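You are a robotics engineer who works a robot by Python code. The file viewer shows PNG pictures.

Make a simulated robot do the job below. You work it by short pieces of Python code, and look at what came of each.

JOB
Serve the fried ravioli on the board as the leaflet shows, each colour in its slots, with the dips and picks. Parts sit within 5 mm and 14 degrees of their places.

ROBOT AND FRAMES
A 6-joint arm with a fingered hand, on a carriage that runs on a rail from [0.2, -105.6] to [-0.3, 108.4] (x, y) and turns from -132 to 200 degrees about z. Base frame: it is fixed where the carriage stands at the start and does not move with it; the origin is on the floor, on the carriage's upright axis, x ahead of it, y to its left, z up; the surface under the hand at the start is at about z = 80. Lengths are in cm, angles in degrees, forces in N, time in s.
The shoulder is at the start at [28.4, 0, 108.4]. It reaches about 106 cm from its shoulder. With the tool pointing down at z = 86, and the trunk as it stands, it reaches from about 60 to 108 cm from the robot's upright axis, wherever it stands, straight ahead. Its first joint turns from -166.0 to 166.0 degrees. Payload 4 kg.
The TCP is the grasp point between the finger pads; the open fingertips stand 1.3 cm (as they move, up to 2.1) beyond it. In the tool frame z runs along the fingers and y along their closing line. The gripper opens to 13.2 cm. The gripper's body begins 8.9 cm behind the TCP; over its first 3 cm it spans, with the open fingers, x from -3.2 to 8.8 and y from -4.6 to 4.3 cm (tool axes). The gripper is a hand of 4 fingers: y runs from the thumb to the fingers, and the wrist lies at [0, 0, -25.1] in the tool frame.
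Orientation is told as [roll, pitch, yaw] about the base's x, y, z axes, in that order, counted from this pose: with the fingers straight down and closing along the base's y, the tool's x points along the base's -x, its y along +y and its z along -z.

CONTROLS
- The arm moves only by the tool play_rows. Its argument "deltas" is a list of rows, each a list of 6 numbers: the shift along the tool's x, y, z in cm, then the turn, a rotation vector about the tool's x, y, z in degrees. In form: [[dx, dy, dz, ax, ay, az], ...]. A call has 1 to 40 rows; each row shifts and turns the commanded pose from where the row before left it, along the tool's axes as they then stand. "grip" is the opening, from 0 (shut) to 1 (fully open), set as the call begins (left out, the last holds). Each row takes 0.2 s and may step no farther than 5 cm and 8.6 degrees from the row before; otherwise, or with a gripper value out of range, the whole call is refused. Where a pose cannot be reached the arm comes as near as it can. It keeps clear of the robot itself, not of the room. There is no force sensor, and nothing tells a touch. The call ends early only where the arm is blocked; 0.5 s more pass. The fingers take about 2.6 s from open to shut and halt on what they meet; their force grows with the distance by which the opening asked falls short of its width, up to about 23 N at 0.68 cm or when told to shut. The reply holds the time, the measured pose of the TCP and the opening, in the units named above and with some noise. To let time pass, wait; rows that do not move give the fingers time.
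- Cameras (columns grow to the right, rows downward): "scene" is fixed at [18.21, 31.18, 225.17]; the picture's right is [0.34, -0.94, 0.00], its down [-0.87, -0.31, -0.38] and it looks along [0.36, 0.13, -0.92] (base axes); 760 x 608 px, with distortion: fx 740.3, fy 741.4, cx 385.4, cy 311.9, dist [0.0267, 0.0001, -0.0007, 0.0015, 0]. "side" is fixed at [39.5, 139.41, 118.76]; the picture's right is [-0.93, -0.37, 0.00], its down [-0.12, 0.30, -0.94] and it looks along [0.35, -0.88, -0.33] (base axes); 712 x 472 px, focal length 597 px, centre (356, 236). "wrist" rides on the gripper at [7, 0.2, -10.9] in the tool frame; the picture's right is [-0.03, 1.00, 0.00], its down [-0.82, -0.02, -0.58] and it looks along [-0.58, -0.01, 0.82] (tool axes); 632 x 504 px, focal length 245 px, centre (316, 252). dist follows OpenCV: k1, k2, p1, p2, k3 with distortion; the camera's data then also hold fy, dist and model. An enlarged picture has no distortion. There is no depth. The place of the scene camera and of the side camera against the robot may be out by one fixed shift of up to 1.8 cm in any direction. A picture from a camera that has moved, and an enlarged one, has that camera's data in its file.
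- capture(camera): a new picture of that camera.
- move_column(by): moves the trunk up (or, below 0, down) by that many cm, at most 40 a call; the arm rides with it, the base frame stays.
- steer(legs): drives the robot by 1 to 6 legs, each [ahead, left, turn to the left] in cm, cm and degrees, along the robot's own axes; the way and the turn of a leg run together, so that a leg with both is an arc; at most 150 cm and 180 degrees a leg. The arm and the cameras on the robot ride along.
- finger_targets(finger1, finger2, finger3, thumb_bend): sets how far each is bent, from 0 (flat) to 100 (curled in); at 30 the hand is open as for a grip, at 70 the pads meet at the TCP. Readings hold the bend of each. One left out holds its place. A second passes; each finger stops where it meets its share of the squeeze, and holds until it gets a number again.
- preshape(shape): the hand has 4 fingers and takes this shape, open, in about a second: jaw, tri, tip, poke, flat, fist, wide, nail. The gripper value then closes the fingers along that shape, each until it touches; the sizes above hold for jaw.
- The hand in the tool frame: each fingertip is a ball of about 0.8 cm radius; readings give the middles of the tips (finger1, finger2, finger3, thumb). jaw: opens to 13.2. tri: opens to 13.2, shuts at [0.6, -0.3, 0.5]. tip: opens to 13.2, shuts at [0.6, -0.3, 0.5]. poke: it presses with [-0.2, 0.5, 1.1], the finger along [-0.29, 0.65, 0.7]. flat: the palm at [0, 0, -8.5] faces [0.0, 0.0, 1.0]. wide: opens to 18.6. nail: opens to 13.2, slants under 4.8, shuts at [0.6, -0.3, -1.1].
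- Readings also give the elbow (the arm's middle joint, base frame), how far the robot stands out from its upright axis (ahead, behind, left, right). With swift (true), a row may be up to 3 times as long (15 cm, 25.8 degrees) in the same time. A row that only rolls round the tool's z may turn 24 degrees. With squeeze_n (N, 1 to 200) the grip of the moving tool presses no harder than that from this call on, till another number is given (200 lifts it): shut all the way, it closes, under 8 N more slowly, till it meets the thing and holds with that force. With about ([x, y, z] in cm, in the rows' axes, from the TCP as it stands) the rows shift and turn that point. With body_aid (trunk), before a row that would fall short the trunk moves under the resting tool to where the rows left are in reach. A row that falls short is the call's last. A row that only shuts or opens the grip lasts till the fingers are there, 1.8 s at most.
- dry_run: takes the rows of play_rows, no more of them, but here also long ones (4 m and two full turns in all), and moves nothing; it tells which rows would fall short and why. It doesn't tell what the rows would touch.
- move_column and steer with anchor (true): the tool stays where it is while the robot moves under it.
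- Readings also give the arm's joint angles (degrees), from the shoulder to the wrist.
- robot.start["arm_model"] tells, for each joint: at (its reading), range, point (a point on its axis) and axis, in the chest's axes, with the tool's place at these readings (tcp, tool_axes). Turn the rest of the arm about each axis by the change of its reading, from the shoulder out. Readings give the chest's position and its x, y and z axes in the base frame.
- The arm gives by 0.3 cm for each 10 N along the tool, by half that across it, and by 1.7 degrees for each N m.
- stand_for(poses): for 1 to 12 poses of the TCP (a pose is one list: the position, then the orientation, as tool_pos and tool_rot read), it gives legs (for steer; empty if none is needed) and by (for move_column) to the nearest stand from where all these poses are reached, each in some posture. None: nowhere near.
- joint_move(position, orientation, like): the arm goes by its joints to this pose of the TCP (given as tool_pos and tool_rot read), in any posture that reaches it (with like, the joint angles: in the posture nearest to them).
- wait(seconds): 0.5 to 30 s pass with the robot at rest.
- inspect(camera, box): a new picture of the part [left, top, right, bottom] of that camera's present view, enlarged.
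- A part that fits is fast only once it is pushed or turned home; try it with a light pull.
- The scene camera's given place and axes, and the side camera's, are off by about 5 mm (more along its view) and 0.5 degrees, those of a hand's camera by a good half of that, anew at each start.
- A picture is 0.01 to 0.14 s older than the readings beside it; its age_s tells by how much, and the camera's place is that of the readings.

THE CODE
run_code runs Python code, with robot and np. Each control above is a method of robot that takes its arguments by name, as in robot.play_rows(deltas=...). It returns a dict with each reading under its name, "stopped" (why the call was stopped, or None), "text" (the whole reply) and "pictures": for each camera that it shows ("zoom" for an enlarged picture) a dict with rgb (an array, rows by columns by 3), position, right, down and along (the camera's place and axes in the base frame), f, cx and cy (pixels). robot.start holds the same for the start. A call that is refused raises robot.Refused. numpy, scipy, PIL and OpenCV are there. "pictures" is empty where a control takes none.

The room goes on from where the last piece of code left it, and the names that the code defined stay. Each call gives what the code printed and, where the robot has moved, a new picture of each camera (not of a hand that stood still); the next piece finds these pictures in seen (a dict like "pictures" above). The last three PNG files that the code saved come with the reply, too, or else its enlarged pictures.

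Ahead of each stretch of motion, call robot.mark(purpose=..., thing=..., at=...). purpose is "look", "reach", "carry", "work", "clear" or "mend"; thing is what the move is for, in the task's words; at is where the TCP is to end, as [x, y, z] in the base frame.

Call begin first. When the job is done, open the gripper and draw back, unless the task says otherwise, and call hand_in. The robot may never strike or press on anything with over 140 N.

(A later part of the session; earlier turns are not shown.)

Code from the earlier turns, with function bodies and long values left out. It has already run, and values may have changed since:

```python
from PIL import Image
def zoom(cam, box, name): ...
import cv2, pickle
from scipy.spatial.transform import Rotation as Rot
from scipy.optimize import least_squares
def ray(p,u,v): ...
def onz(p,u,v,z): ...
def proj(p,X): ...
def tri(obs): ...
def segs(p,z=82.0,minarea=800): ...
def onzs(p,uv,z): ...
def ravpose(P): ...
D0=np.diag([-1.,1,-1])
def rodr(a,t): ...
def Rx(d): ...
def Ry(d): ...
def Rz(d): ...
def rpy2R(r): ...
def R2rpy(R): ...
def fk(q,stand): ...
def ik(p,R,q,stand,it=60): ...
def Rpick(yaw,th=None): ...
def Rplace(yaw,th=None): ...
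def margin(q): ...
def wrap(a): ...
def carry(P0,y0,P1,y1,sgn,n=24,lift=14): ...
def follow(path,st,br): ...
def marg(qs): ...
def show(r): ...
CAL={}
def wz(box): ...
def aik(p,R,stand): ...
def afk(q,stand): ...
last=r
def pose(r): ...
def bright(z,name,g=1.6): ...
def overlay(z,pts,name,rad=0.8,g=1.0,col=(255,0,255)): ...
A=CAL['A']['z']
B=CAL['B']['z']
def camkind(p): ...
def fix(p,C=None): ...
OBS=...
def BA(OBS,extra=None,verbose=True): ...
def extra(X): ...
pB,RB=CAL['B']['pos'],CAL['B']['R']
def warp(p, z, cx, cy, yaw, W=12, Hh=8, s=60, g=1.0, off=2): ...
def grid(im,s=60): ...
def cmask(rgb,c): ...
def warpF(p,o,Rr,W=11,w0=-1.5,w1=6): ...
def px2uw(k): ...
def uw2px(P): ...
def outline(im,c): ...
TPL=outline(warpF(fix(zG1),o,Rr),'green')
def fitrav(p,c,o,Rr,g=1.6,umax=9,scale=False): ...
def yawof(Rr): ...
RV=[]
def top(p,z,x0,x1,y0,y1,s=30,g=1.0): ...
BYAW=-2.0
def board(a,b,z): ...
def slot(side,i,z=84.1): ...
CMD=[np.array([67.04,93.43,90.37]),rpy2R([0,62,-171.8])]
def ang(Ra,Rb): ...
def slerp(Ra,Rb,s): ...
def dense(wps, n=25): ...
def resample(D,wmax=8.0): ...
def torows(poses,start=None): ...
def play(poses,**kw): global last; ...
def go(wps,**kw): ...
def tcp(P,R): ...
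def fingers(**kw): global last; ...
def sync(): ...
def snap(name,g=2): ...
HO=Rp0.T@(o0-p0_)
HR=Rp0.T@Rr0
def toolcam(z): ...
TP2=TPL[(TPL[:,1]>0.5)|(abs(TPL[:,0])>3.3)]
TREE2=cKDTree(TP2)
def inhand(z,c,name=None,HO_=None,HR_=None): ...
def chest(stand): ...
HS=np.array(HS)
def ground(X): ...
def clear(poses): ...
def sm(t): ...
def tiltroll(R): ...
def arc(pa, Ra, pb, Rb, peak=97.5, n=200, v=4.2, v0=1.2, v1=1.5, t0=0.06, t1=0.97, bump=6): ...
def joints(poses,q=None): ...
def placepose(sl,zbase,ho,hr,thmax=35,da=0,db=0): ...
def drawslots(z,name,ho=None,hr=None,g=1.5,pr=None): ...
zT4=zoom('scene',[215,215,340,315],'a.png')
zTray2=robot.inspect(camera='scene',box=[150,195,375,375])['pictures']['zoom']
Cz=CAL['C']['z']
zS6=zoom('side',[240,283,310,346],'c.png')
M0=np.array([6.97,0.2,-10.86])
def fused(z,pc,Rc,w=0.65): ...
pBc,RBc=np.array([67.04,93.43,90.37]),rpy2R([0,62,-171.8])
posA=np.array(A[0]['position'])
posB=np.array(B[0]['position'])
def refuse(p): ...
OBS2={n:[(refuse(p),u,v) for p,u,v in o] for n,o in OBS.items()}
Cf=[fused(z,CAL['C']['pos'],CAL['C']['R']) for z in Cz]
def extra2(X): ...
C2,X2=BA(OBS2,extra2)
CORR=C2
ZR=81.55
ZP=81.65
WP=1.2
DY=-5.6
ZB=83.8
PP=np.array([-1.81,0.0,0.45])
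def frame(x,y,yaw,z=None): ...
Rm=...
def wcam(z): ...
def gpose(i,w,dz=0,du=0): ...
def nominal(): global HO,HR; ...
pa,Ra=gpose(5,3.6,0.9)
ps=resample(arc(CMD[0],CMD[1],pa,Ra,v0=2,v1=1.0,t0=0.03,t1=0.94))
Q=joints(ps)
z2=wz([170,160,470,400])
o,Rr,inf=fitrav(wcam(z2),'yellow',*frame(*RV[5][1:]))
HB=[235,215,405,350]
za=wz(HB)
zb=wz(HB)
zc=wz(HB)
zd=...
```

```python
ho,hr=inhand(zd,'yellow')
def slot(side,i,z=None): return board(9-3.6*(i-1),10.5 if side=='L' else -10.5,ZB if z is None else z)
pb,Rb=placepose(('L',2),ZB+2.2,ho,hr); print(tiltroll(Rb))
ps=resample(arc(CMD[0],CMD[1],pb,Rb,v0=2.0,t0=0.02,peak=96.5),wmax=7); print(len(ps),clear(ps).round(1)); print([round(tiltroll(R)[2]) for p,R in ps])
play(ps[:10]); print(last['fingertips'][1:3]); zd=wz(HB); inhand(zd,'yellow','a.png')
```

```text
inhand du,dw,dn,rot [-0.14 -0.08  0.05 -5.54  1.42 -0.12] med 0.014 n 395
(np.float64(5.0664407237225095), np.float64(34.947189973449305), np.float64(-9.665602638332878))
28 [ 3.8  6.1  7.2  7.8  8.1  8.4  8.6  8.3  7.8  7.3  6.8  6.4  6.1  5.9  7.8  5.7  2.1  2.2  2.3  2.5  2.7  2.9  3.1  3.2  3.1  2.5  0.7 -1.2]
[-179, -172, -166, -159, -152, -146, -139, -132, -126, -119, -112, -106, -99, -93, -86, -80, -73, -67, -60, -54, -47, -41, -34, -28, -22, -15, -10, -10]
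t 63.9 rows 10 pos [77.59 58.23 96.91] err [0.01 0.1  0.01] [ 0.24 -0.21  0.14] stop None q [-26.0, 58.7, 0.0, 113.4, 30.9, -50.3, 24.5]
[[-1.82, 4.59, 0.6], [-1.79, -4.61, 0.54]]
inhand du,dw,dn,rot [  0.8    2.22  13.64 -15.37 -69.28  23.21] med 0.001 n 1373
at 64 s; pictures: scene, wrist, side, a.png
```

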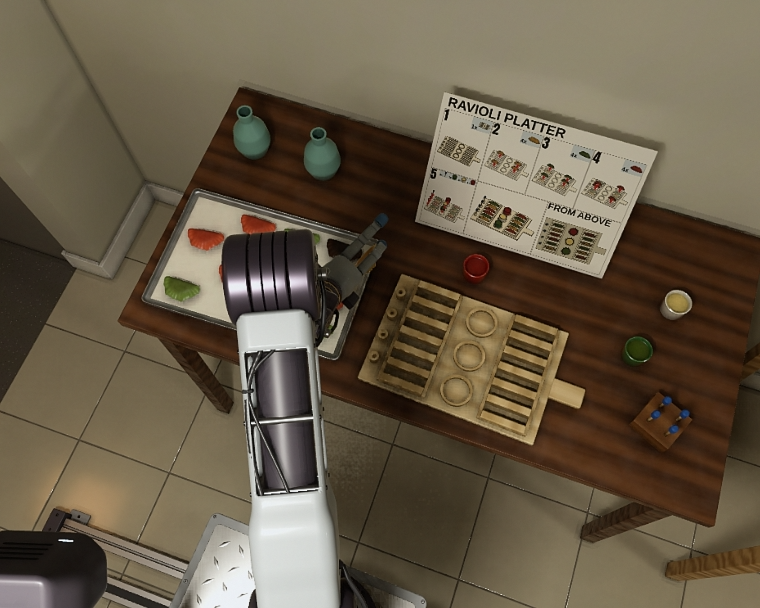

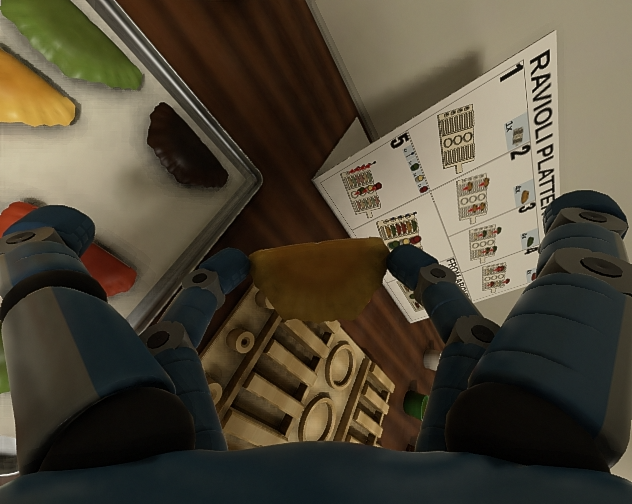

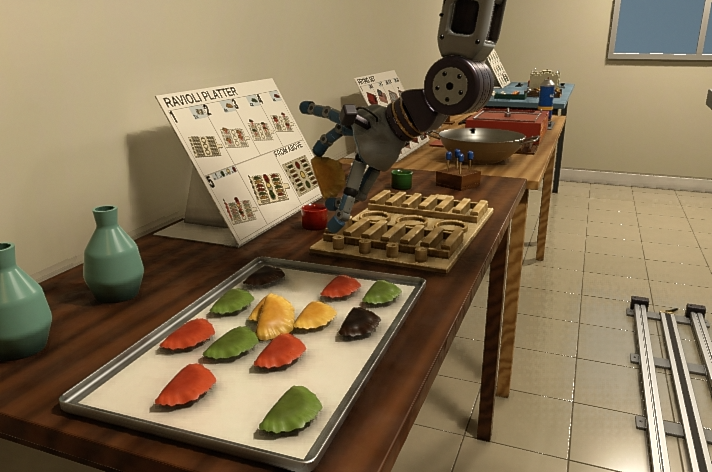

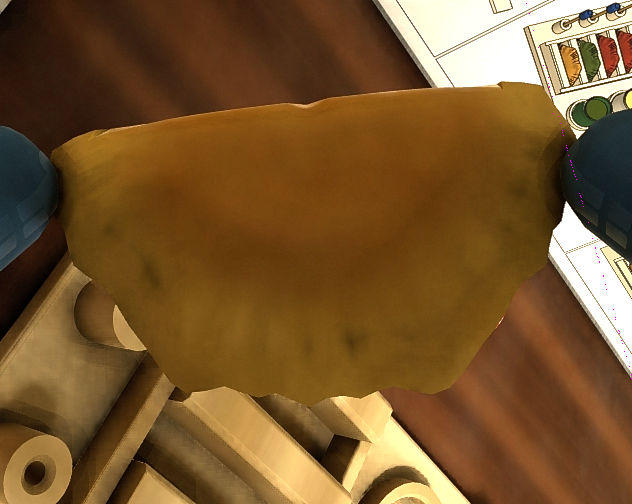

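```python
def inhand(z,c,name=None,init=None):
    o,Rr=HO,HR; q=toolcam(z)
    hsv=cv2.cvtColor(cv2.GaussianBlur(z['rgb'],(3,3),0),cv2.COLOR_RGB2HSV).astype(int); H,S,V=hsv[...,0],hsv[...,1],hsv[...,2]
    m={'yellow':(H>=12)&(H<=26)&(S>172)&(V>20),'red':((H<9)|(H>172))&(S>175)&(V>20),'green':(H>=29)&(H<=58)&(S>100)&(V>8)}[c].astype(np.uint8)
    oi,Ri=(o,Rr) if init is None else init
    reg=np.zeros_like(m); cv2.fillConvexPoly(reg,cv2.convexHull(proj(q,oi+TPL@Ri[:,:2].T).astype(np.int32)),1)
    reg=cv2.dilate(reg,np.ones((61,61),np.uint8)); m=cv2.morphologyEx(m*reg,cv2.MORPH_OPEN,np.ones((5,5),np.uint8))
    cs,_=cv2.findContours(m,cv2.RETR_EXTERNAL,cv2.CHAIN_APPROX_NONE)
    if not cs or max(map(cv2.contourArea,cs))<0.35*reg.sum(): raise RuntimeError('ravioli not seen in hand')
    k=max(cs,key=cv2.contourArea)[:,0,:].astype(float)[::2]
    D=np.array(q['along'])+((k[:,:1]-q['cx'])/q['f'])*q['right']+((k[:,1:]-q['cy'])/q['f'])*q['down']
    def back(x):
        oo=o+Rr@x[:3]; RR=Rr@Rot.from_rotvec(np.radians(x[3:])).as_matrix()
        t=((oo-q['position'])@RR[:,2])/(D@RR[:,2]); return ((q['position']+D*t[:,None]-oo)@RR)[:,:2],oo,RR
    x=np.r_[Rr.T@(oi-o),Rot.from_matrix(Rr.T@Ri).as_rotvec(degrees=True)]
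    P=back(x)[0]; use=((P[:,1]>2.1)|((P[:,1]<0.45)&(abs(P[:,0])>3.35)))&(TREE2.query(P)[0]<0.5)
    for fs in (0.15,0.04):
        x=least_squares(lambda x:np.r_[TREE2.query(back(x)[0][use])[0],x[2]*0.2,x[3]*0.003,x[4]*0.03],x,loss='cauchy',f_scale=fs,x_scale=[1,1,1,10,10,10]).x
    P,oo,RR=back(x); d=TREE2.query(P[use])[0]
    print('inhand du,dw,dn,rot',x,'med',round(np.median(d),3),'n',use.sum())
    global IH; IH=(x,np.median(d))
    if name:
        im=np.clip(z['rgb'].astype(float)*1.8,0,255).astype(np.uint8)
        for uv in proj(q,oo+TP2@RR[:,:2].T)[::3]: cv2.circle(im,tuple(uv.round().astype(int).tolist()),0,(255,0,255),-1)
        Image.fromarray(im).save(name)
    return oo,RR
ho,hr=inhand(zd,'yellow')
ZPL=84.2
def placepose(sl,dz,ho,hr,thmax=34,da=0,db=0,flip=False):
    n=hr[:,2]; yv=np.array([0,1.,0]); yv=yv-n*(yv@n); yv/=np.linalg.norm(yv)
    T=np.array([-n,yv,np.cross(-n,yv)]).T       # tool-frame vectors of board x,y,z
    Rb_=Rz(BYAW+(180 if flip else 0)); R=Rb_@T.T; th=tiltroll(R)[1]
    if th>thmax: R=Rb_@Ry(th-thmax)@T.T
    S=slot(*sl)+Rz(BYAW)@np.array([da,db,0])
    p=S-R@(ho+hr[:,1]*0.8+hr[:,0]*0.05); p[2]=ZPL+dz-(R@PP)[2]
    return p,R
pb,Rb=placepose(('L',2),2.0,ho,hr); print(tiltroll(Rb),Rb@hr)
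Pb=pb+Rb@PP; P0=CMD[0]+CMD[1]@PP; E0=np.array(tiltroll(CMD[1])); E1=np.array(tiltroll(Rb)); D_=[]
for t in np.linspace(0,1,100):
    s=1-(1-min(1,t/0.93))**1.5; P=P0+(Pb-P0)*s; P[2]=P0[2]+(Pb[2]-P0[2])*t**3+1.5*np.sin(np.pi*t)
    E=E0+(E1-E0)*s; R=Rz(E[0])@Ry(-E[1])@Rz(E[2])@D0; D_.append((P-R@PP,R,min(4,1.2+0.6*np.linalg.norm(P-Pb))))
ps=resample(D_,wmax=7); print(clear(ps).round(1))
play(ps); print(last['fingertips'][1:3]); zd=wz(HB); ho2,hr2=inhand(zd,'yellow','a.png')
def drawslots(z,name,ho=None,hr=None,g=1.5):
    q=wcam(z) if camkind(z)=='wrist' else fix(z); im=np.clip(z['rgb'].astype(float)*g,0,255).astype(np.uint8)
    for sd_ in 'LR':
        for i in range(1,7):
            S=slot(sd_,i); c=[S+Rz(BYAW)@np.array([a,b,0]) for a,b in((-1.15,-4.37),(-1.15,4.37),(1.15,4.37),(1.15,-4.37))]
            if min((np.array(c)-q['position'])@q['along'])>1: cv2.polylines(im,[(proj(q,c)*8).round().astype(np.int32)],True,(0,255,255),1,cv2.LINE_AA,3)
    if ho is not None:
        p,R=CMD
        for uv in proj(q,(ho+TP2@hr[:,:2].T)@R.T+p)[::6]: cv2.circle(im,tuple(uv.round().astype(int).tolist()),0,(255,0,255),-1)
    Image.fromarray(im).save(name)
zP1=wz([170,110,470,350]); drawslots(zP1,'b.png',ho,hr)
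zP2=zoom('side',[320,190,420,256],'c.png'); drawslots(zP2,'c.png',ho,hr)
```

```text
inhand du,dw,dn,rot [0.03 0.18 0.5  4.85 0.61 0.4 ] med 0.097 n 701
(np.float64(-3.096849539715873), np.float64(24.240196599532872), np.float64(-1.4322249229056819e-16)) [[-0.03  0.   -1.  ]
 [-0.99  0.1   0.03]
 [ 0.1   0.99  0.  ]]
[ 6.9  6.6  6.5  6.5  6.5  6.2  6.5  3.8  4.2  4.6  5.   5.4  5.7  5.9  5.9  5.7  5.   3.1  0.6 -0.9]
t 68.2 rows 20 pos [74.42 42.6  85.91] err [0.07 0.1  0.04] [ 0.17 -0.17 -0.32] stop None q [-5.1, 62.2, 0.0, 106.4, 12.3, -13.0, -95.6]
[[-1.76, 4.55, 0.49], [-1.79, -4.61, 0.54]]
inhand du,dw,dn,rot [ -0.12  -0.09   0.31 -13.52   3.64   0.31] med 0.015 n 377
at 68 s; pictures: scene, wrist, side, a.png, b.png, c.png
```

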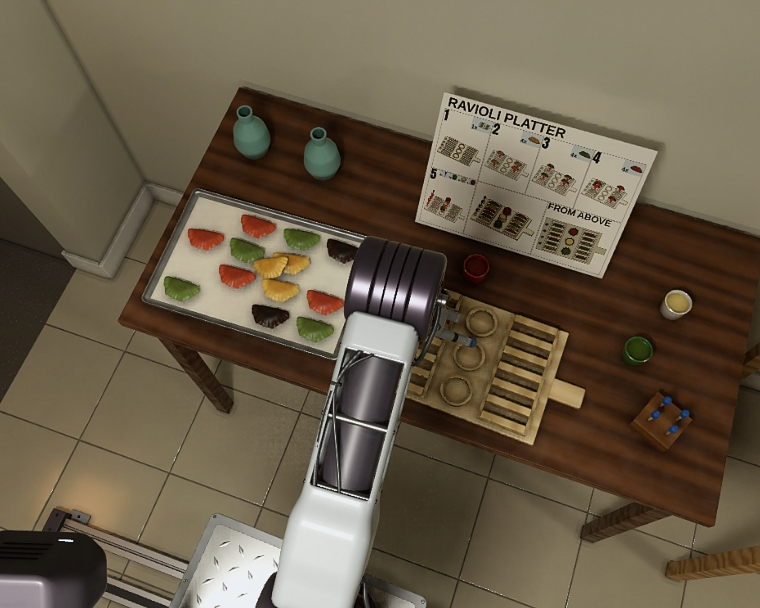

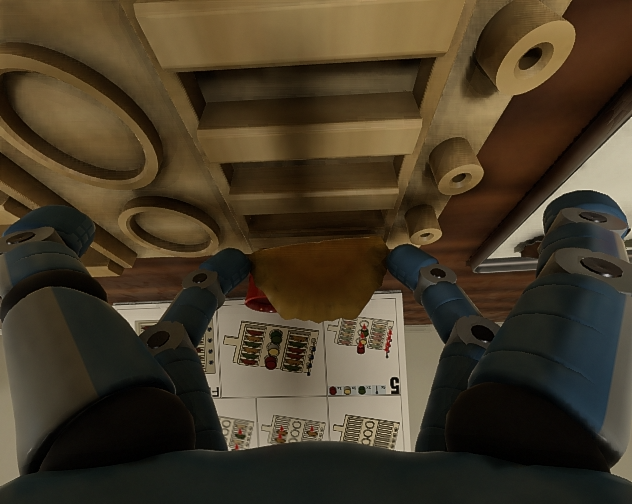

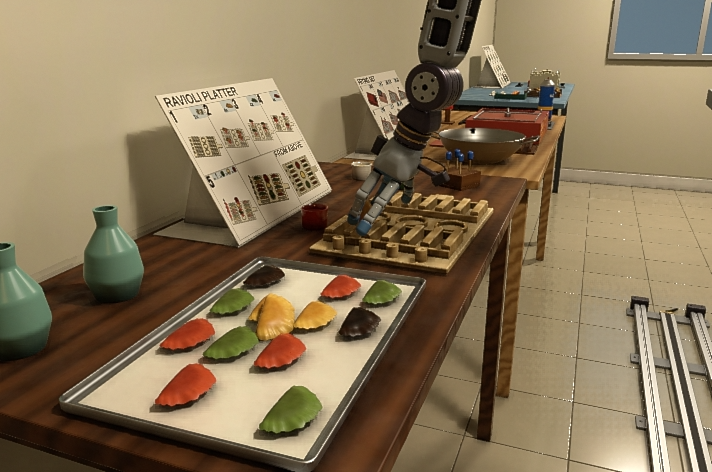

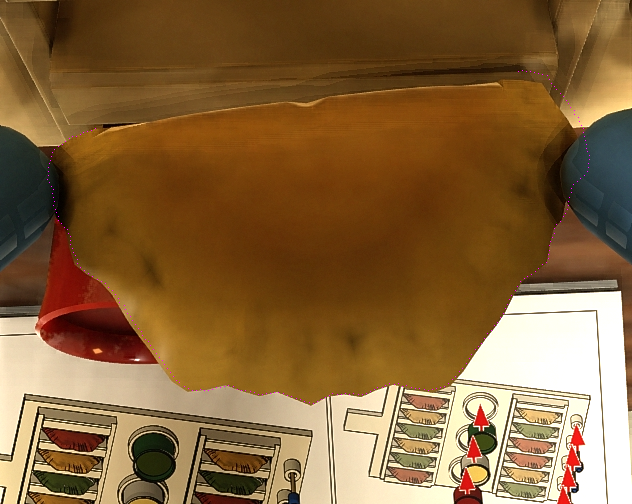

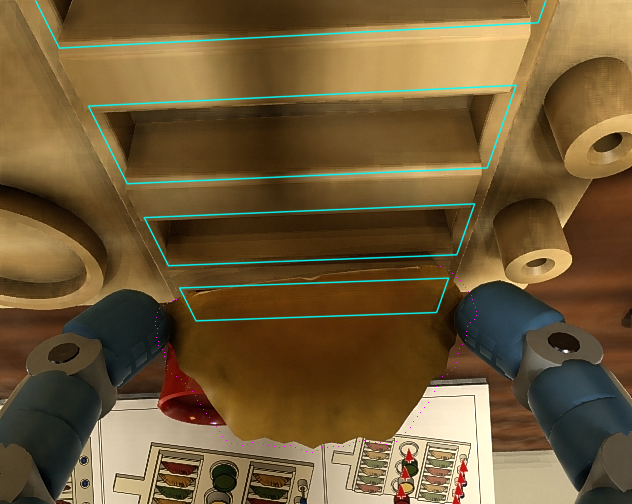

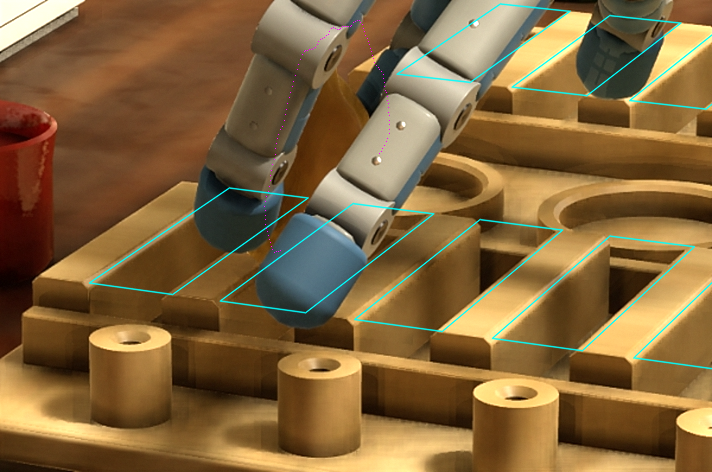

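```python
def inhand(z,c,name=None,prior=None):
    o,Rr=HO,HR; q=toolcam(z)
    hsv=cv2.cvtColor(cv2.GaussianBlur(z['rgb'],(3,3),0),cv2.COLOR_RGB2HSV).astype(int); H,S,V=hsv[...,0],hsv[...,1],hsv[...,2]
    m={'yellow':(H>=12)&(H<=26)&(S>165)&(V>20),'red':((H<9)|(H>172))&(S>175)&(V>20),'green':(H>=29)&(H<=58)&(S>100)&(V>8)}[c].astype(np.uint8)
    x0=np.array([-0.1,-0.05,0.05,-4,0.8,0]) if prior is None else np.array(prior)
    def fr(x):
        RR=Rr@Rot.from_rotvec(np.radians(x[3:])).as_matrix(); return o+Rr@(x[:3]+[0,WP,0])-RR[:,1]*WP,RR
    oi,Ri=fr(x0)
    reg=np.zeros_like(m); cv2.fillConvexPoly(reg,cv2.convexHull(proj(q,oi+TPL@Ri[:,:2].T).astype(np.int32)),1); area=reg.sum()
    reg=cv2.dilate(reg,np.ones((61,61),np.uint8)); m=cv2.morphologyEx(m*reg,cv2.MORPH_OPEN,np.ones((5,5),np.uint8))
    cs,_=cv2.findContours(m,cv2.RETR_EXTERNAL,cv2.CHAIN_APPROX_NONE)
    if not cs or max(map(cv2.contourArea,cs))<0.5*area: raise RuntimeError('ravioli not seen in hand')
    k=max(cs,key=cv2.contourArea)[:,0,:].astype(float)[::2]
    D=np.array(q['along'])+((k[:,:1]-q['cx'])/q['f'])*q['right']+((k[:,1:]-q['cy'])/q['f'])*q['down']
    def back(x):
        oo,RR=fr(x); t=((oo-q['position'])@RR[:,2])/(D@RR[:,2]); return ((q['position']+D*t[:,None]-oo)@RR)[:,:2],oo,RR
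    x=x0.copy(); P=back(x)[0]; use=((P[:,1]>2.1)|((P[:,1]<0.45)&(abs(P[:,0])>3.35)))&(TREE2.query(P)[0]<0.45)
    wt=np.array([0.1,0.1,1.5,0.002,0.06,0.001]) if prior is None else np.array([0.3,0.5,5,0.002,0.3,0.001])
    def res(x):
        d=TREE2.query(back(x)[0][use])[0]; return np.r_[fs*np.sqrt(np.log1p((d/fs)**2)),(x-x0)*wt]
    for fs in (0.15,0.04): x=least_squares(res,x,x_scale=[1,1,1,10,10,10]).x
    P,oo,RR=back(x); d=TREE2.query(P[use])[0]
    print('inhand du,dw,dn,rot',x,'med',round(np.median(d),3),'n',use.sum())
    global IH; IH=(x,np.median(d))
    if name:
        im=np.clip(z['rgb'].astype(float)*1.8,0,255).astype(np.uint8)
        for uv in proj(q,oo+TP2@RR[:,:2].T)[::3]: cv2.circle(im,tuple(uv.round().astype(int).tolist()),0,(255,0,255),-1)
        Image.fromarray(im).save(name)
    return oo,RR
inhand(za,'yellow');inhand(zb,'yellow');inhand(zc,'yellow'); x_l=IH[0]
ho,hr=inhand(zd,'yellow','a.png',prior=x_l)
drawslots(zP2,'c.png',ho,hr)
pb,Rb=placepose(('L',2),0,ho,hr); print(pb,tiltroll(Rb),Rb@hr,pb+Rb@PP, pb+Rb@ho)
print((HS[:,:3]@Rb.T+pb-np.outer(HS[:,3],[0,0,1]))[[0,1,6,7,16]])
```

```text
inhand du,dw,dn,rot [ -0.05   0.08   0.06 -12.61  -0.12   0.3 ] med 0.04 n 393
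inhand du,dw,dn,rot [-0.11  0.02  0.01 -9.64 -1.08  0.97] med 0.035 n 385
inhand du,dw,dn,rot [-0.13 -0.09 -0.05 -4.54  0.73  0.16] med 0.011 n 345
inhand du,dw,dn,rot [ -0.17  -0.13  -0.04 -11.78   0.82   0.19] med 0.021 n 444
[73.83 42.32 83.56] (np.float64(-1.5849206275255532), np.float64(34.00015250236711), np.float64(-0.07528935754291338)) [[-0.02  0.12 -0.99]
 [-0.99  0.1   0.03]
 [ 0.1   0.99  0.12]] [75.58 42.27 84.2 ] [75.6  42.31 82.88]
[[75.46 47.07 83.39]
 [75.19 37.48 83.38]
 [71.49 52.79 83.08]
 [70.9  32.   83.07]
 [61.19 42.88 87.2 ]]
at 68 s; pictures: a.png, c.png
```

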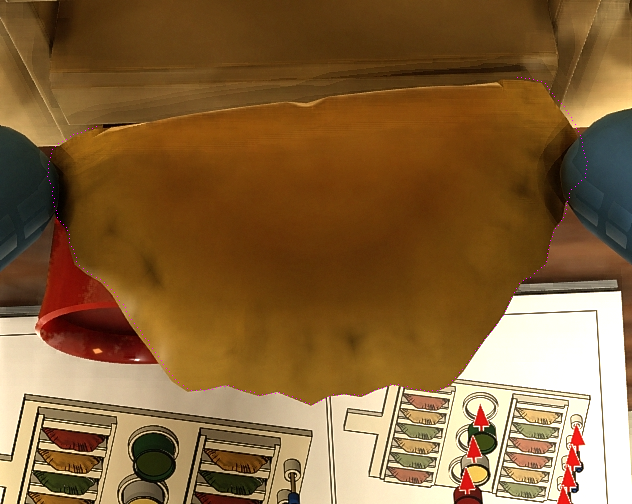

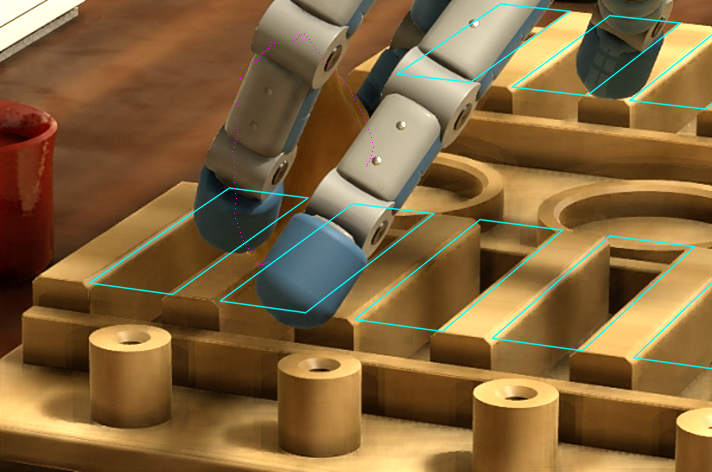

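```python
pa,Ra=placepose(('L',2),1.7,ho,hr,thmax=37); pb,Rb=placepose(('L',2),0,ho,hr,thmax=37)
robot.mark(purpose="carry",thing="yellow ravioli",at=pb.tolist())
go([(pa,Ra,0.6),(pb,Rb,0.5)]); print(last['fingertips'][1:3])
zd=wz(HB); bright(zd,'a.png',2)
zP2=zoom('side',[320,190,420,256],'c.png'); drawslots(zP2,'c.png',ho,hr)
```

```text
t 69.8 rows 6 pos [73.83 42.52 83.38] err [-0.01  0.2  -0.09] [ 0.3   0.09 -0.01] stop None q [-5.3, 67.6, 0.0, 111.3, 5.3, -35.7, -89.7]
[[-1.76, 4.55, 0.49], [-1.79, -4.61, 0.54]]
at 70 s; pictures: scene, wrist, side, a.png, c.png
```

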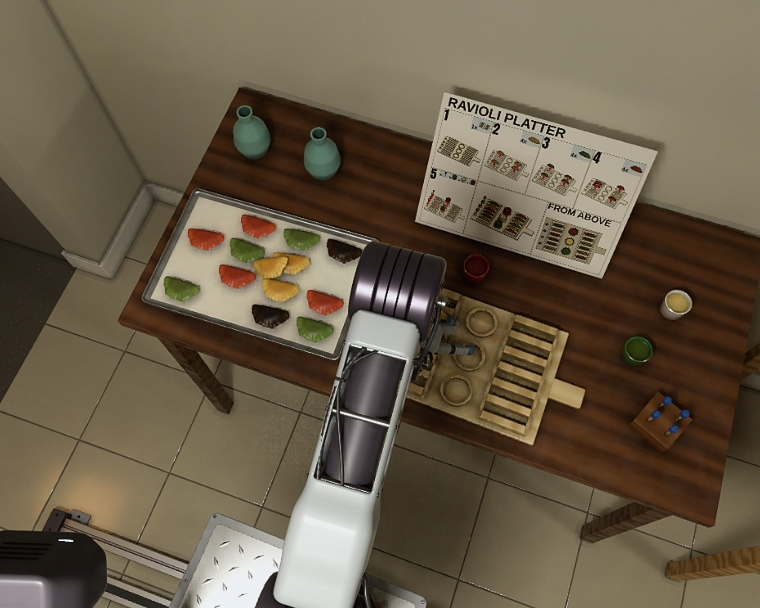

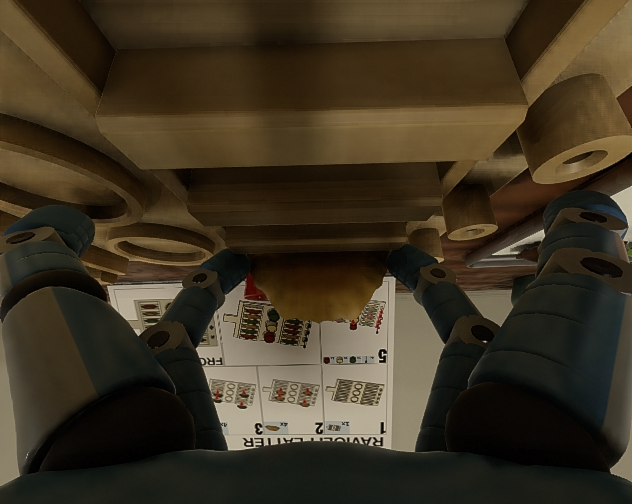

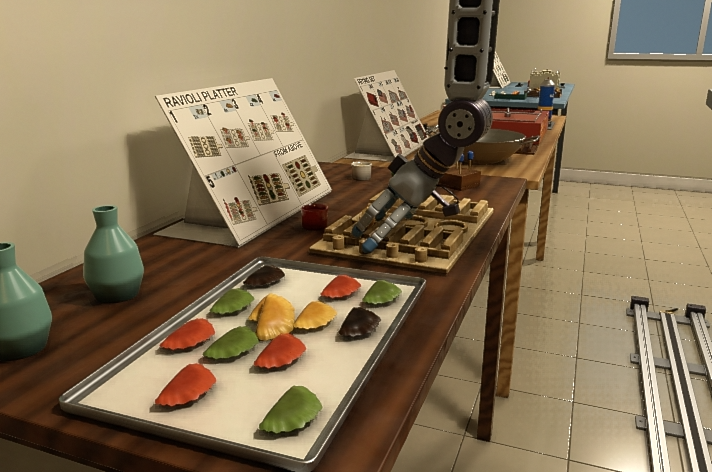

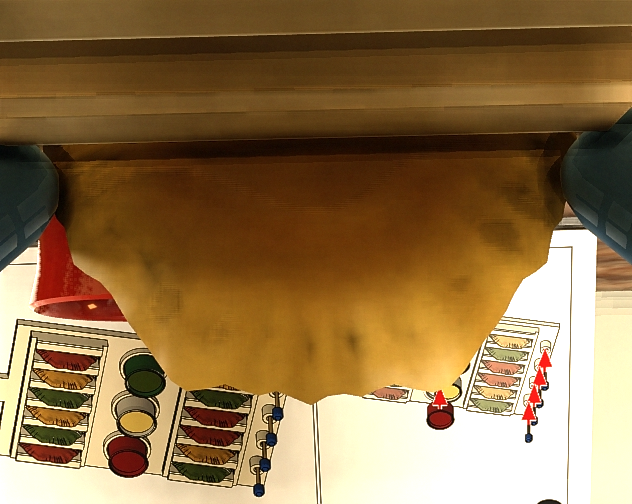

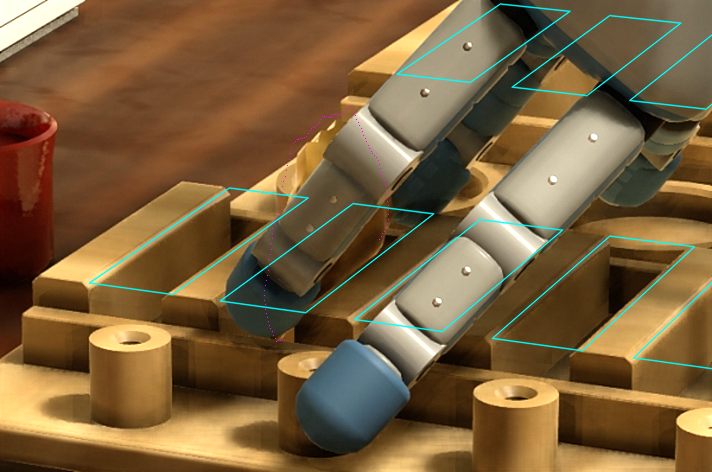

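```python
robot.mark(purpose="clear",thing="yellow ravioli",at=(CMD[0]+[0,0,5]).tolist())
fingers(finger2=44.6,finger3=44.6)
zd=wz(HB); bright(zd,'a.png',2)
def seated(sl,flip=False):
    Rr=Rz(BYAW+(180 if flip else 0))@np.array([[0,0,-1],[-1,0,0],[0,1,0.]]); return slot(*sl,81.39),Rr
def drawseated(z,sls,name,g=1.5):
    q=wcam(z) if camkind(z)=='wrist' else fix(z); im=np.clip(z['rgb'].astype(float)*g,0,255).astype(np.uint8)
    for sl in sls:
        o,Rr=seated(sl[:2],len(sl)>2)
        for uv in proj(q,o+TPL[TPL[:,1]>2.3]@Rr[:,:2].T)[::5]: cv2.circle(im,tuple(uv.round().astype(int).tolist()),0,(255,0,255),-1)
    Image.fromarray(im).save(name)
drawseated(zd,[('L',2)],'a.png',2)
zP2=zoom('side',[320,190,420,256],'c.png'); drawseated(zP2,[('L',2)],'c.png')
```

```text
bend [2.0, 44.0, 44.0, 0.0] tips [[-1.79, 5.22, 0.51], [-1.8, -5.15, 0.47]] None
at 71 s; pictures: scene, wrist, side, a.png, c.png
```

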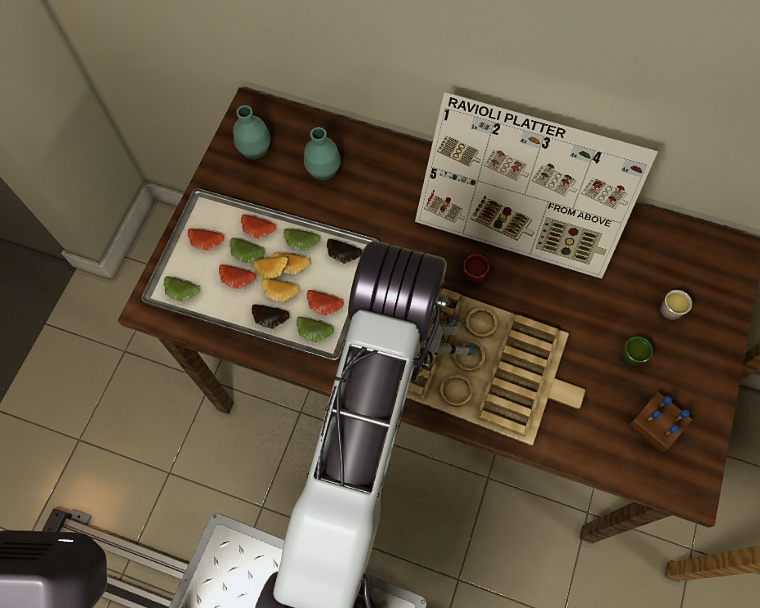

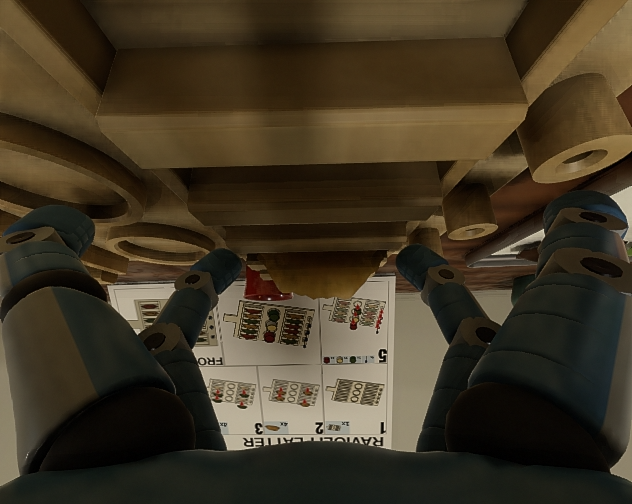

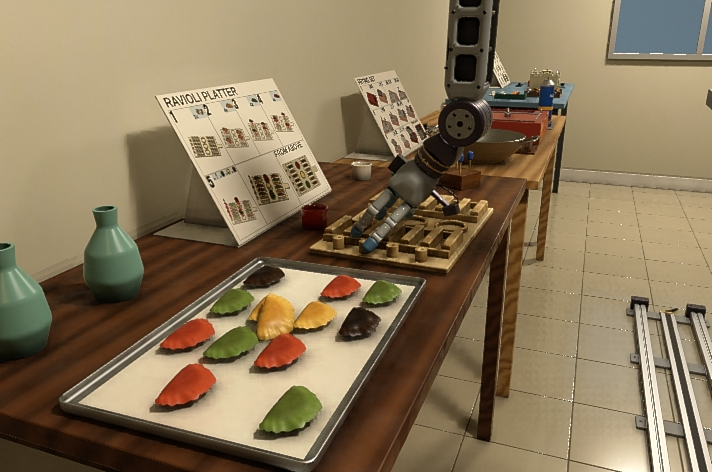

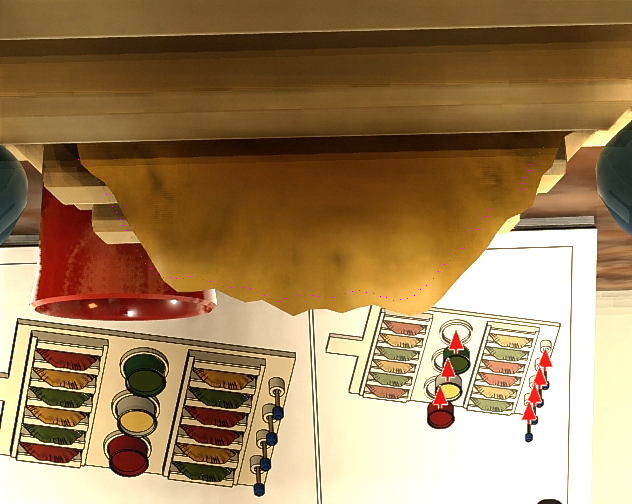

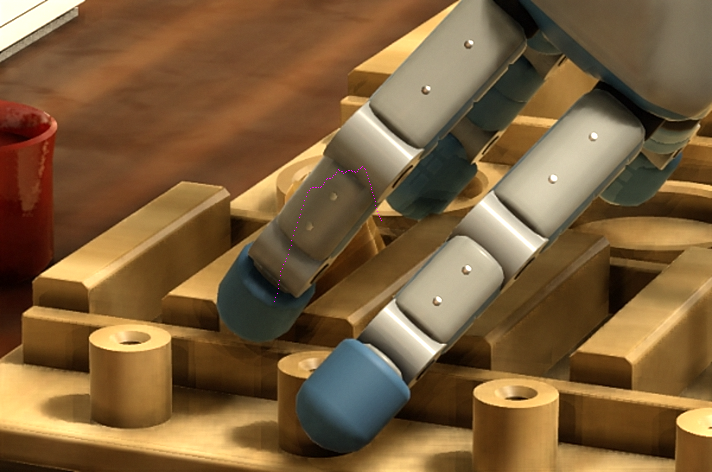

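```python
zT5=zoom('scene',[248,245,298,285],'a.png')
kp={'fP':(3.9,0.2,0),'c2':(2.32,4.12,0),'c1':(-1.42,4.58,0),'tM':(-4.1,1.65,0),'fM':(-3.72,0.18,0),'notch':(0,0.05,-0.72)}
ob=[(zT4,'fP',443,260),(zT4,'c2',398,365),(zT4,'c1',295,381),(zT4,'tM',237,305),(zT4,'fM',247,276),(zS6,'fP',328,80),(zS6,'fM',212,375),(zS6,'tM',258,428),(zS6,'c1',488,340),(zS6,'c2',503,190),(zS6,'notch',254,226)]
Rf0=Rz(25)@np.array([[0,-1,0],[-1,0,0],[0,0,-1.]])
def rs(x):
    RR=Rot.from_rotvec(x[3:]).as_matrix()@Rf0
    return np.concatenate([proj(fix(z),x[:3]+RR@np.array(kp[k]))[0]-[u,v] for z,k,u,v in ob])
s=least_squares(rs,[77,77,82,0,0,0],loss='soft_l1',f_scale=3); print(s.fun.round(0)); oF=s.x[:3]; RF=Rot.from_rotvec(s.x[3:]).as_matrix()@Rf0; print(oF,RF)
for k in kp: print(k,oF+RF@np.array(kp[k]))
def dots(z,P,name,g=1.2):
    q=wcam(z) if camkind(z)=='wrist' else fix(z); im=np.clip(z['rgb'].astype(float)*g,0,255).astype(np.uint8)
    for uv in proj(q,P): cv2.circle(im,tuple(uv.round().astype(int).tolist()),1,(255,0,255),-1)
    Image.fromarray(im).save(name)
dots(zT5,(oF+TP2@RF[:,:2].T)[::8],'a.png'); dots(zS6,(oF+TP2@RF[:,:2].T)[::8],'b.png')
Image.fromarray(grid(top(fix(zT4),81.8,66,88,66,90,s=36),36)).save('c.png')
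```

```text
[  0.   1.  -4.   6.   2.   6.  -1.   3.   2.  -8. -11.   2. -13.  10.  20.  -8.  -2.   3.   5.  -2.  -0. -26.]
[77.01 78.35 82.6 ] [[ 0.21 -0.94  0.27]
 [-0.93 -0.28 -0.24]
 [ 0.3  -0.2  -0.93]]
fP [77.65 74.66 83.73]
c2 [73.62 75.05 82.48]
c1 [72.4  78.4  81.28]
tM [74.59 81.71 81.05]
fM [76.06 81.76 81.46]
notch [76.77 78.5  83.27]
at 71 s; pictures: a.png, b.png, c.png
```

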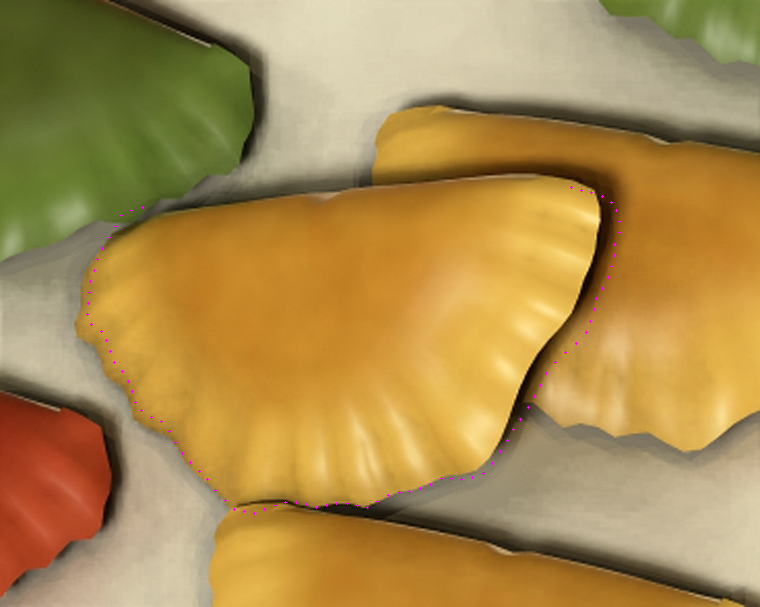

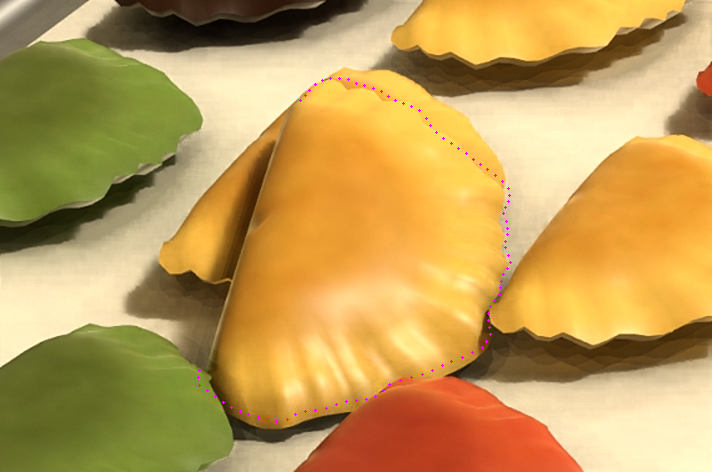

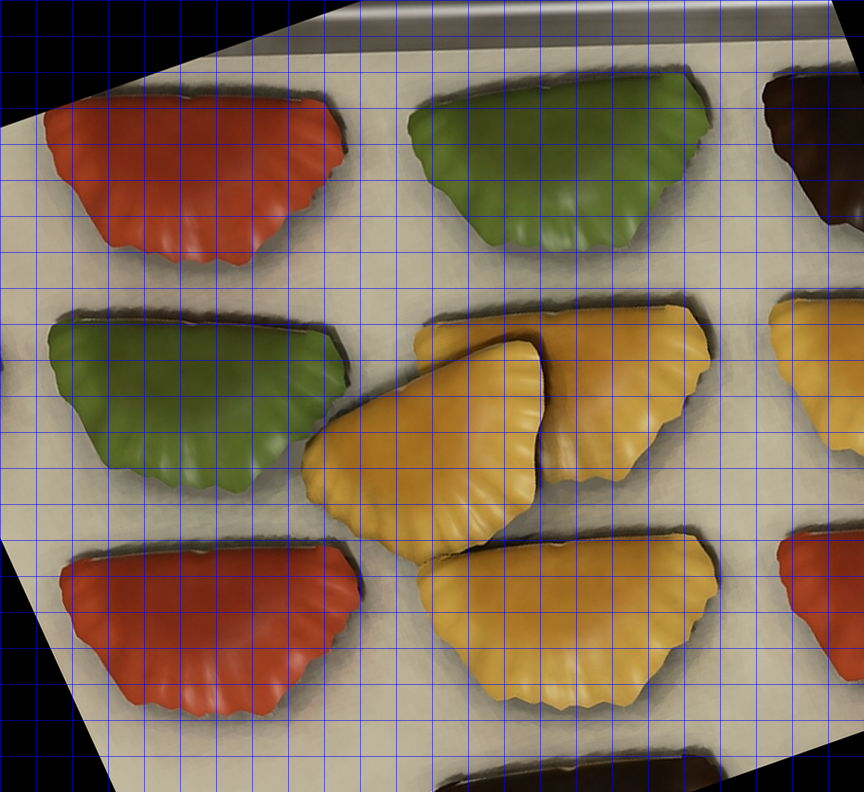

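```python
TH1=64; nominal()
PLACED=[('L',2)]
def reach(i,**kw):
    robot.mark(purpose="reach",thing=RV[i][0]+" ravioli",at=gpose(i,WP)[0].tolist())
    pa,Ra=gpose(i,3.6,0.9)
    ps=resample(arc(CMD[0],CMD[1],pa,Ra,v0=1.5,v1=1.0,t0=0.07,t1=0.94)); Q=joints(ps); c=clear(ps)
    print('clear',c[2:-2].min().round(1),'qmin',Q.min(0).round(),'qmax',Q.max(0).round(),'step',np.abs(np.diff(Q,axis=0)).max().round())
    assert c[2:-2].min()>0.5 and marg(Q).min()>1.5 and np.abs(np.diff(Q,axis=0)).max()<25
    play(ps,**kw)
    return refit(i)
def refit(i,name='a.png'):
    z2=wz([170,160,470,400]); o,Rr,inf=fitrav(wcam(z2),RV[i][0],*frame(*RV[i][1:]))
    print('refit',o,round(yawof(Rr),1),round(inf['med'],3),'was',np.array(RV[i][1:]))
    Image.fromarray(inf['im']).save(name)
    ok=inf['med']<0.04 and np.linalg.norm(o[:2]-RV[i][1:3])<0.8
    if ok: RV[i][1:]=[o[0],o[1],yawof(Rr)]
    return ok
reach(4)
zb1=zoom('scene',[385,275,475,347],'b.png'); drawseated(zb1,[('L',2)],'b.png',1.2)
zb2=zoom('side',[320,205,400,258],'c.png'); drawseated(zb2,[('L',2)],'c.png',1.2)
```

```text
clear 2.3 qmin [-47.  55.   0.  96.   6. -61. -90.] qmax [ -5.  79.   0. 123.  51. -34.  86.] step 8.0
t 76.6 rows 28 pos [69.97 74.42 84.43] err [-0.04  0.18  0.06] [ 0.18 -0.01 -0.07] stop None q [-47.6, 79.1, 0.0, 96.6, 50.4, -61.1, 86.6]
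refit [72.94 74.46 81.55] 5.7 0.023 was [73.22 74.45  3.03]
at 77 s; pictures: scene, wrist, side, a.png, b.png, c.png
```

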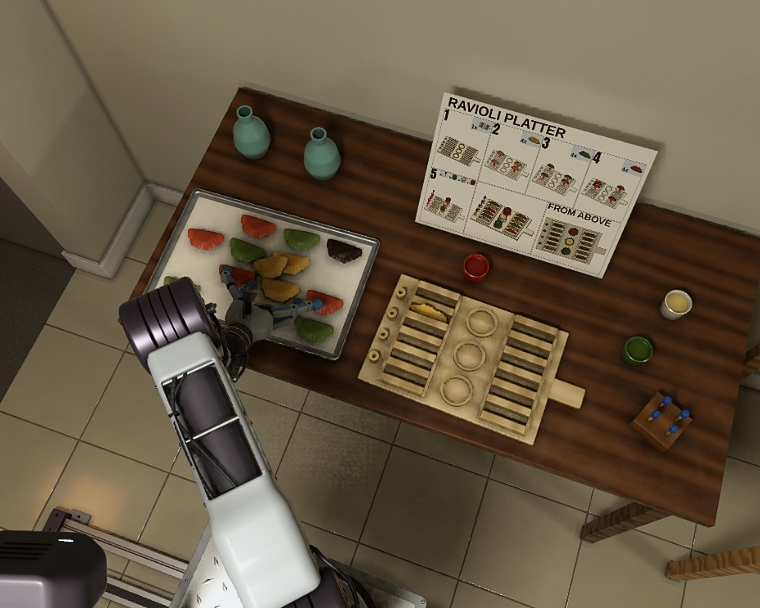

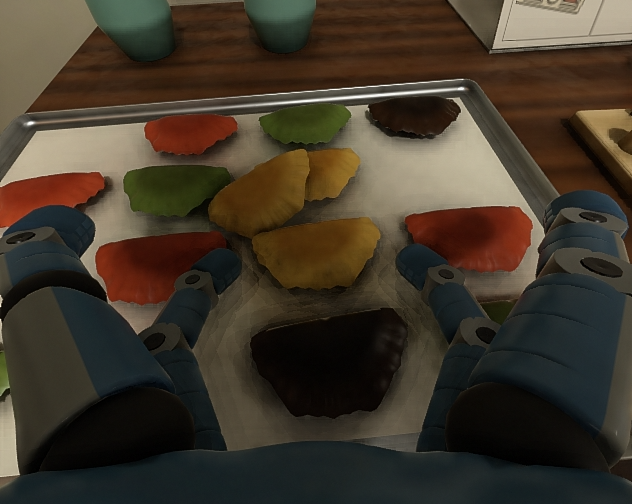

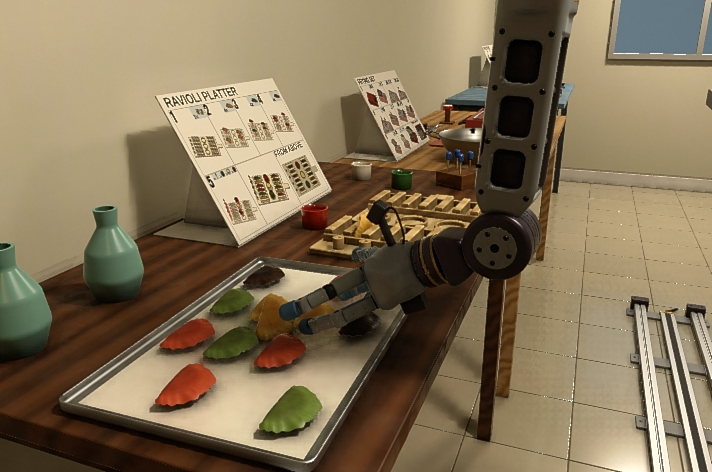

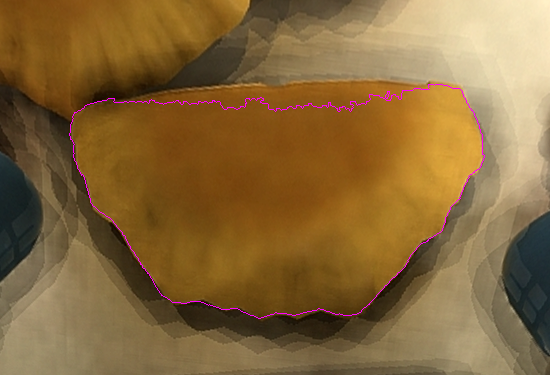

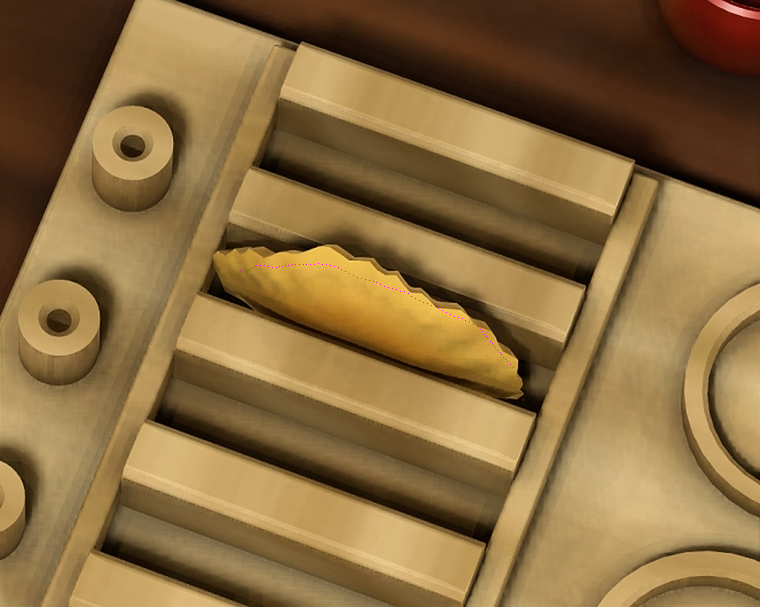

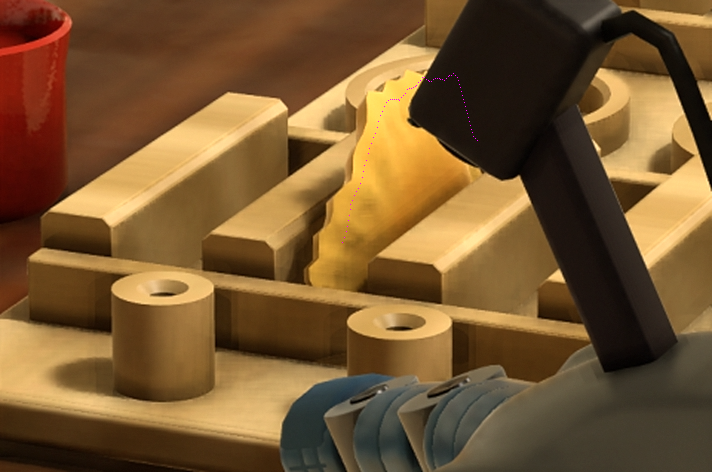

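```python
zFall=wcam(wz([190,135,370,278]))
def pinch(i,du=0):
    go([gpose(i,2.7,0.05,du)+(0.7,),gpose(i,WP,0,du)+(0.55,)])
    r=fingers(finger2=52,finger3=52); t=np.array(r['fingertips'])
    global zg,XG; zg=wz(HB); inhand(zg,RV[i][0],'b.png'); XG=IH[0].copy()
    return abs(t[1,1]-t[2,1]-9.2)<0.4
def fr_hand(x):
    RR=HR@Rot.from_rotvec(np.radians(x[3:])).as_matrix(); return HO+HR@(np.array(x[:3])+[0,WP,0])-RR[:,1]*WP,RR
def carryto(i,sl):
    global ho,hr,XP
    XP=np.array([XG[0],XG[1]-0.08,-0.02,-10,0.8,XG[5]]); ho,hr=fr_hand(XP)
    robot.mark(purpose="carry",thing=RV[i][0]+" ravioli",at=placepose(sl,0,ho,hr,37)[0].tolist())
    pb,Rb=placepose(sl,2.0,ho,hr,37)
    ps=resample(arc(CMD[0],CMD[1],pb,Rb,v0=0.7,v1=1.0,t0=0.08,t1=0.94,peak=97),wmax=7); Q=joints(ps); c=clear(ps)
    print('clear',c[3:-3].min().round(1),'qmin',Q.min(0).round(),'qmax',Q.max(0).round(),'step',np.abs(np.diff(Q,axis=0)).max().round())
    assert c[3:-3].min()>0.5 and marg(Q).min()>1.5 and np.abs(np.diff(Q,axis=0)).max()<25
    r=play(ps); t=np.array(r['fingertips']); print(t[1:3])
    global zh; zh=wz(HB); bright(zh,'c.png',1.8)
    assert abs(t[1,1]-t[2,1]-9.2)<0.4
    ho,hr=inhand(zh,RV[i][0],'c.png',prior=XP)
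ok=pinch(4); print(ok)
if ok and abs(XG[1])<0.3 and abs(XG[5])<3: carryto(4,('R',3))
```

```text
t 78.1 rows 5 pos [72.01 74.41 83.43] err [-0.13  0.07 -0.04] [ 0.22  0.2  -0.1 ] stop None q [-45.2, 80.5, 0.0, 93.9, 46.0, -59.9, 85.8]
bend [2.0, 47.0, 47.0, 0.0] tips [[-1.87, 4.59, 0.54], [-1.82, -4.68, 0.52]] None
inhand du,dw,dn,rot [-0.14 -0.01  0.07 -1.57 -0.49  0.82] med 0.015 n 428
True
clear 2.3 qmin [-45.  54.   0.  95. -24. -61. -89.] qmax [ 22.  79.   0. 130.  46. -33.  86.] step 7.0
t 85.6 rows 31 pos [69.52 21.57 85.47] err [ 0.02  0.08 -0.03] [0.08 0.03 0.11] stop None q [21.8, 64.4, 0.0, 114.0, -22.6, -34.4, -88.8]
[[-1.87  4.59  0.54]
 [-1.82 -4.68  0.52]]
inhand du,dw,dn,rot [-0.19 -0.24 -0.02  1.56  0.68  1.12] med 0.045 n 388
at 86 s; pictures: scene, wrist, side, b.png, c.png
```

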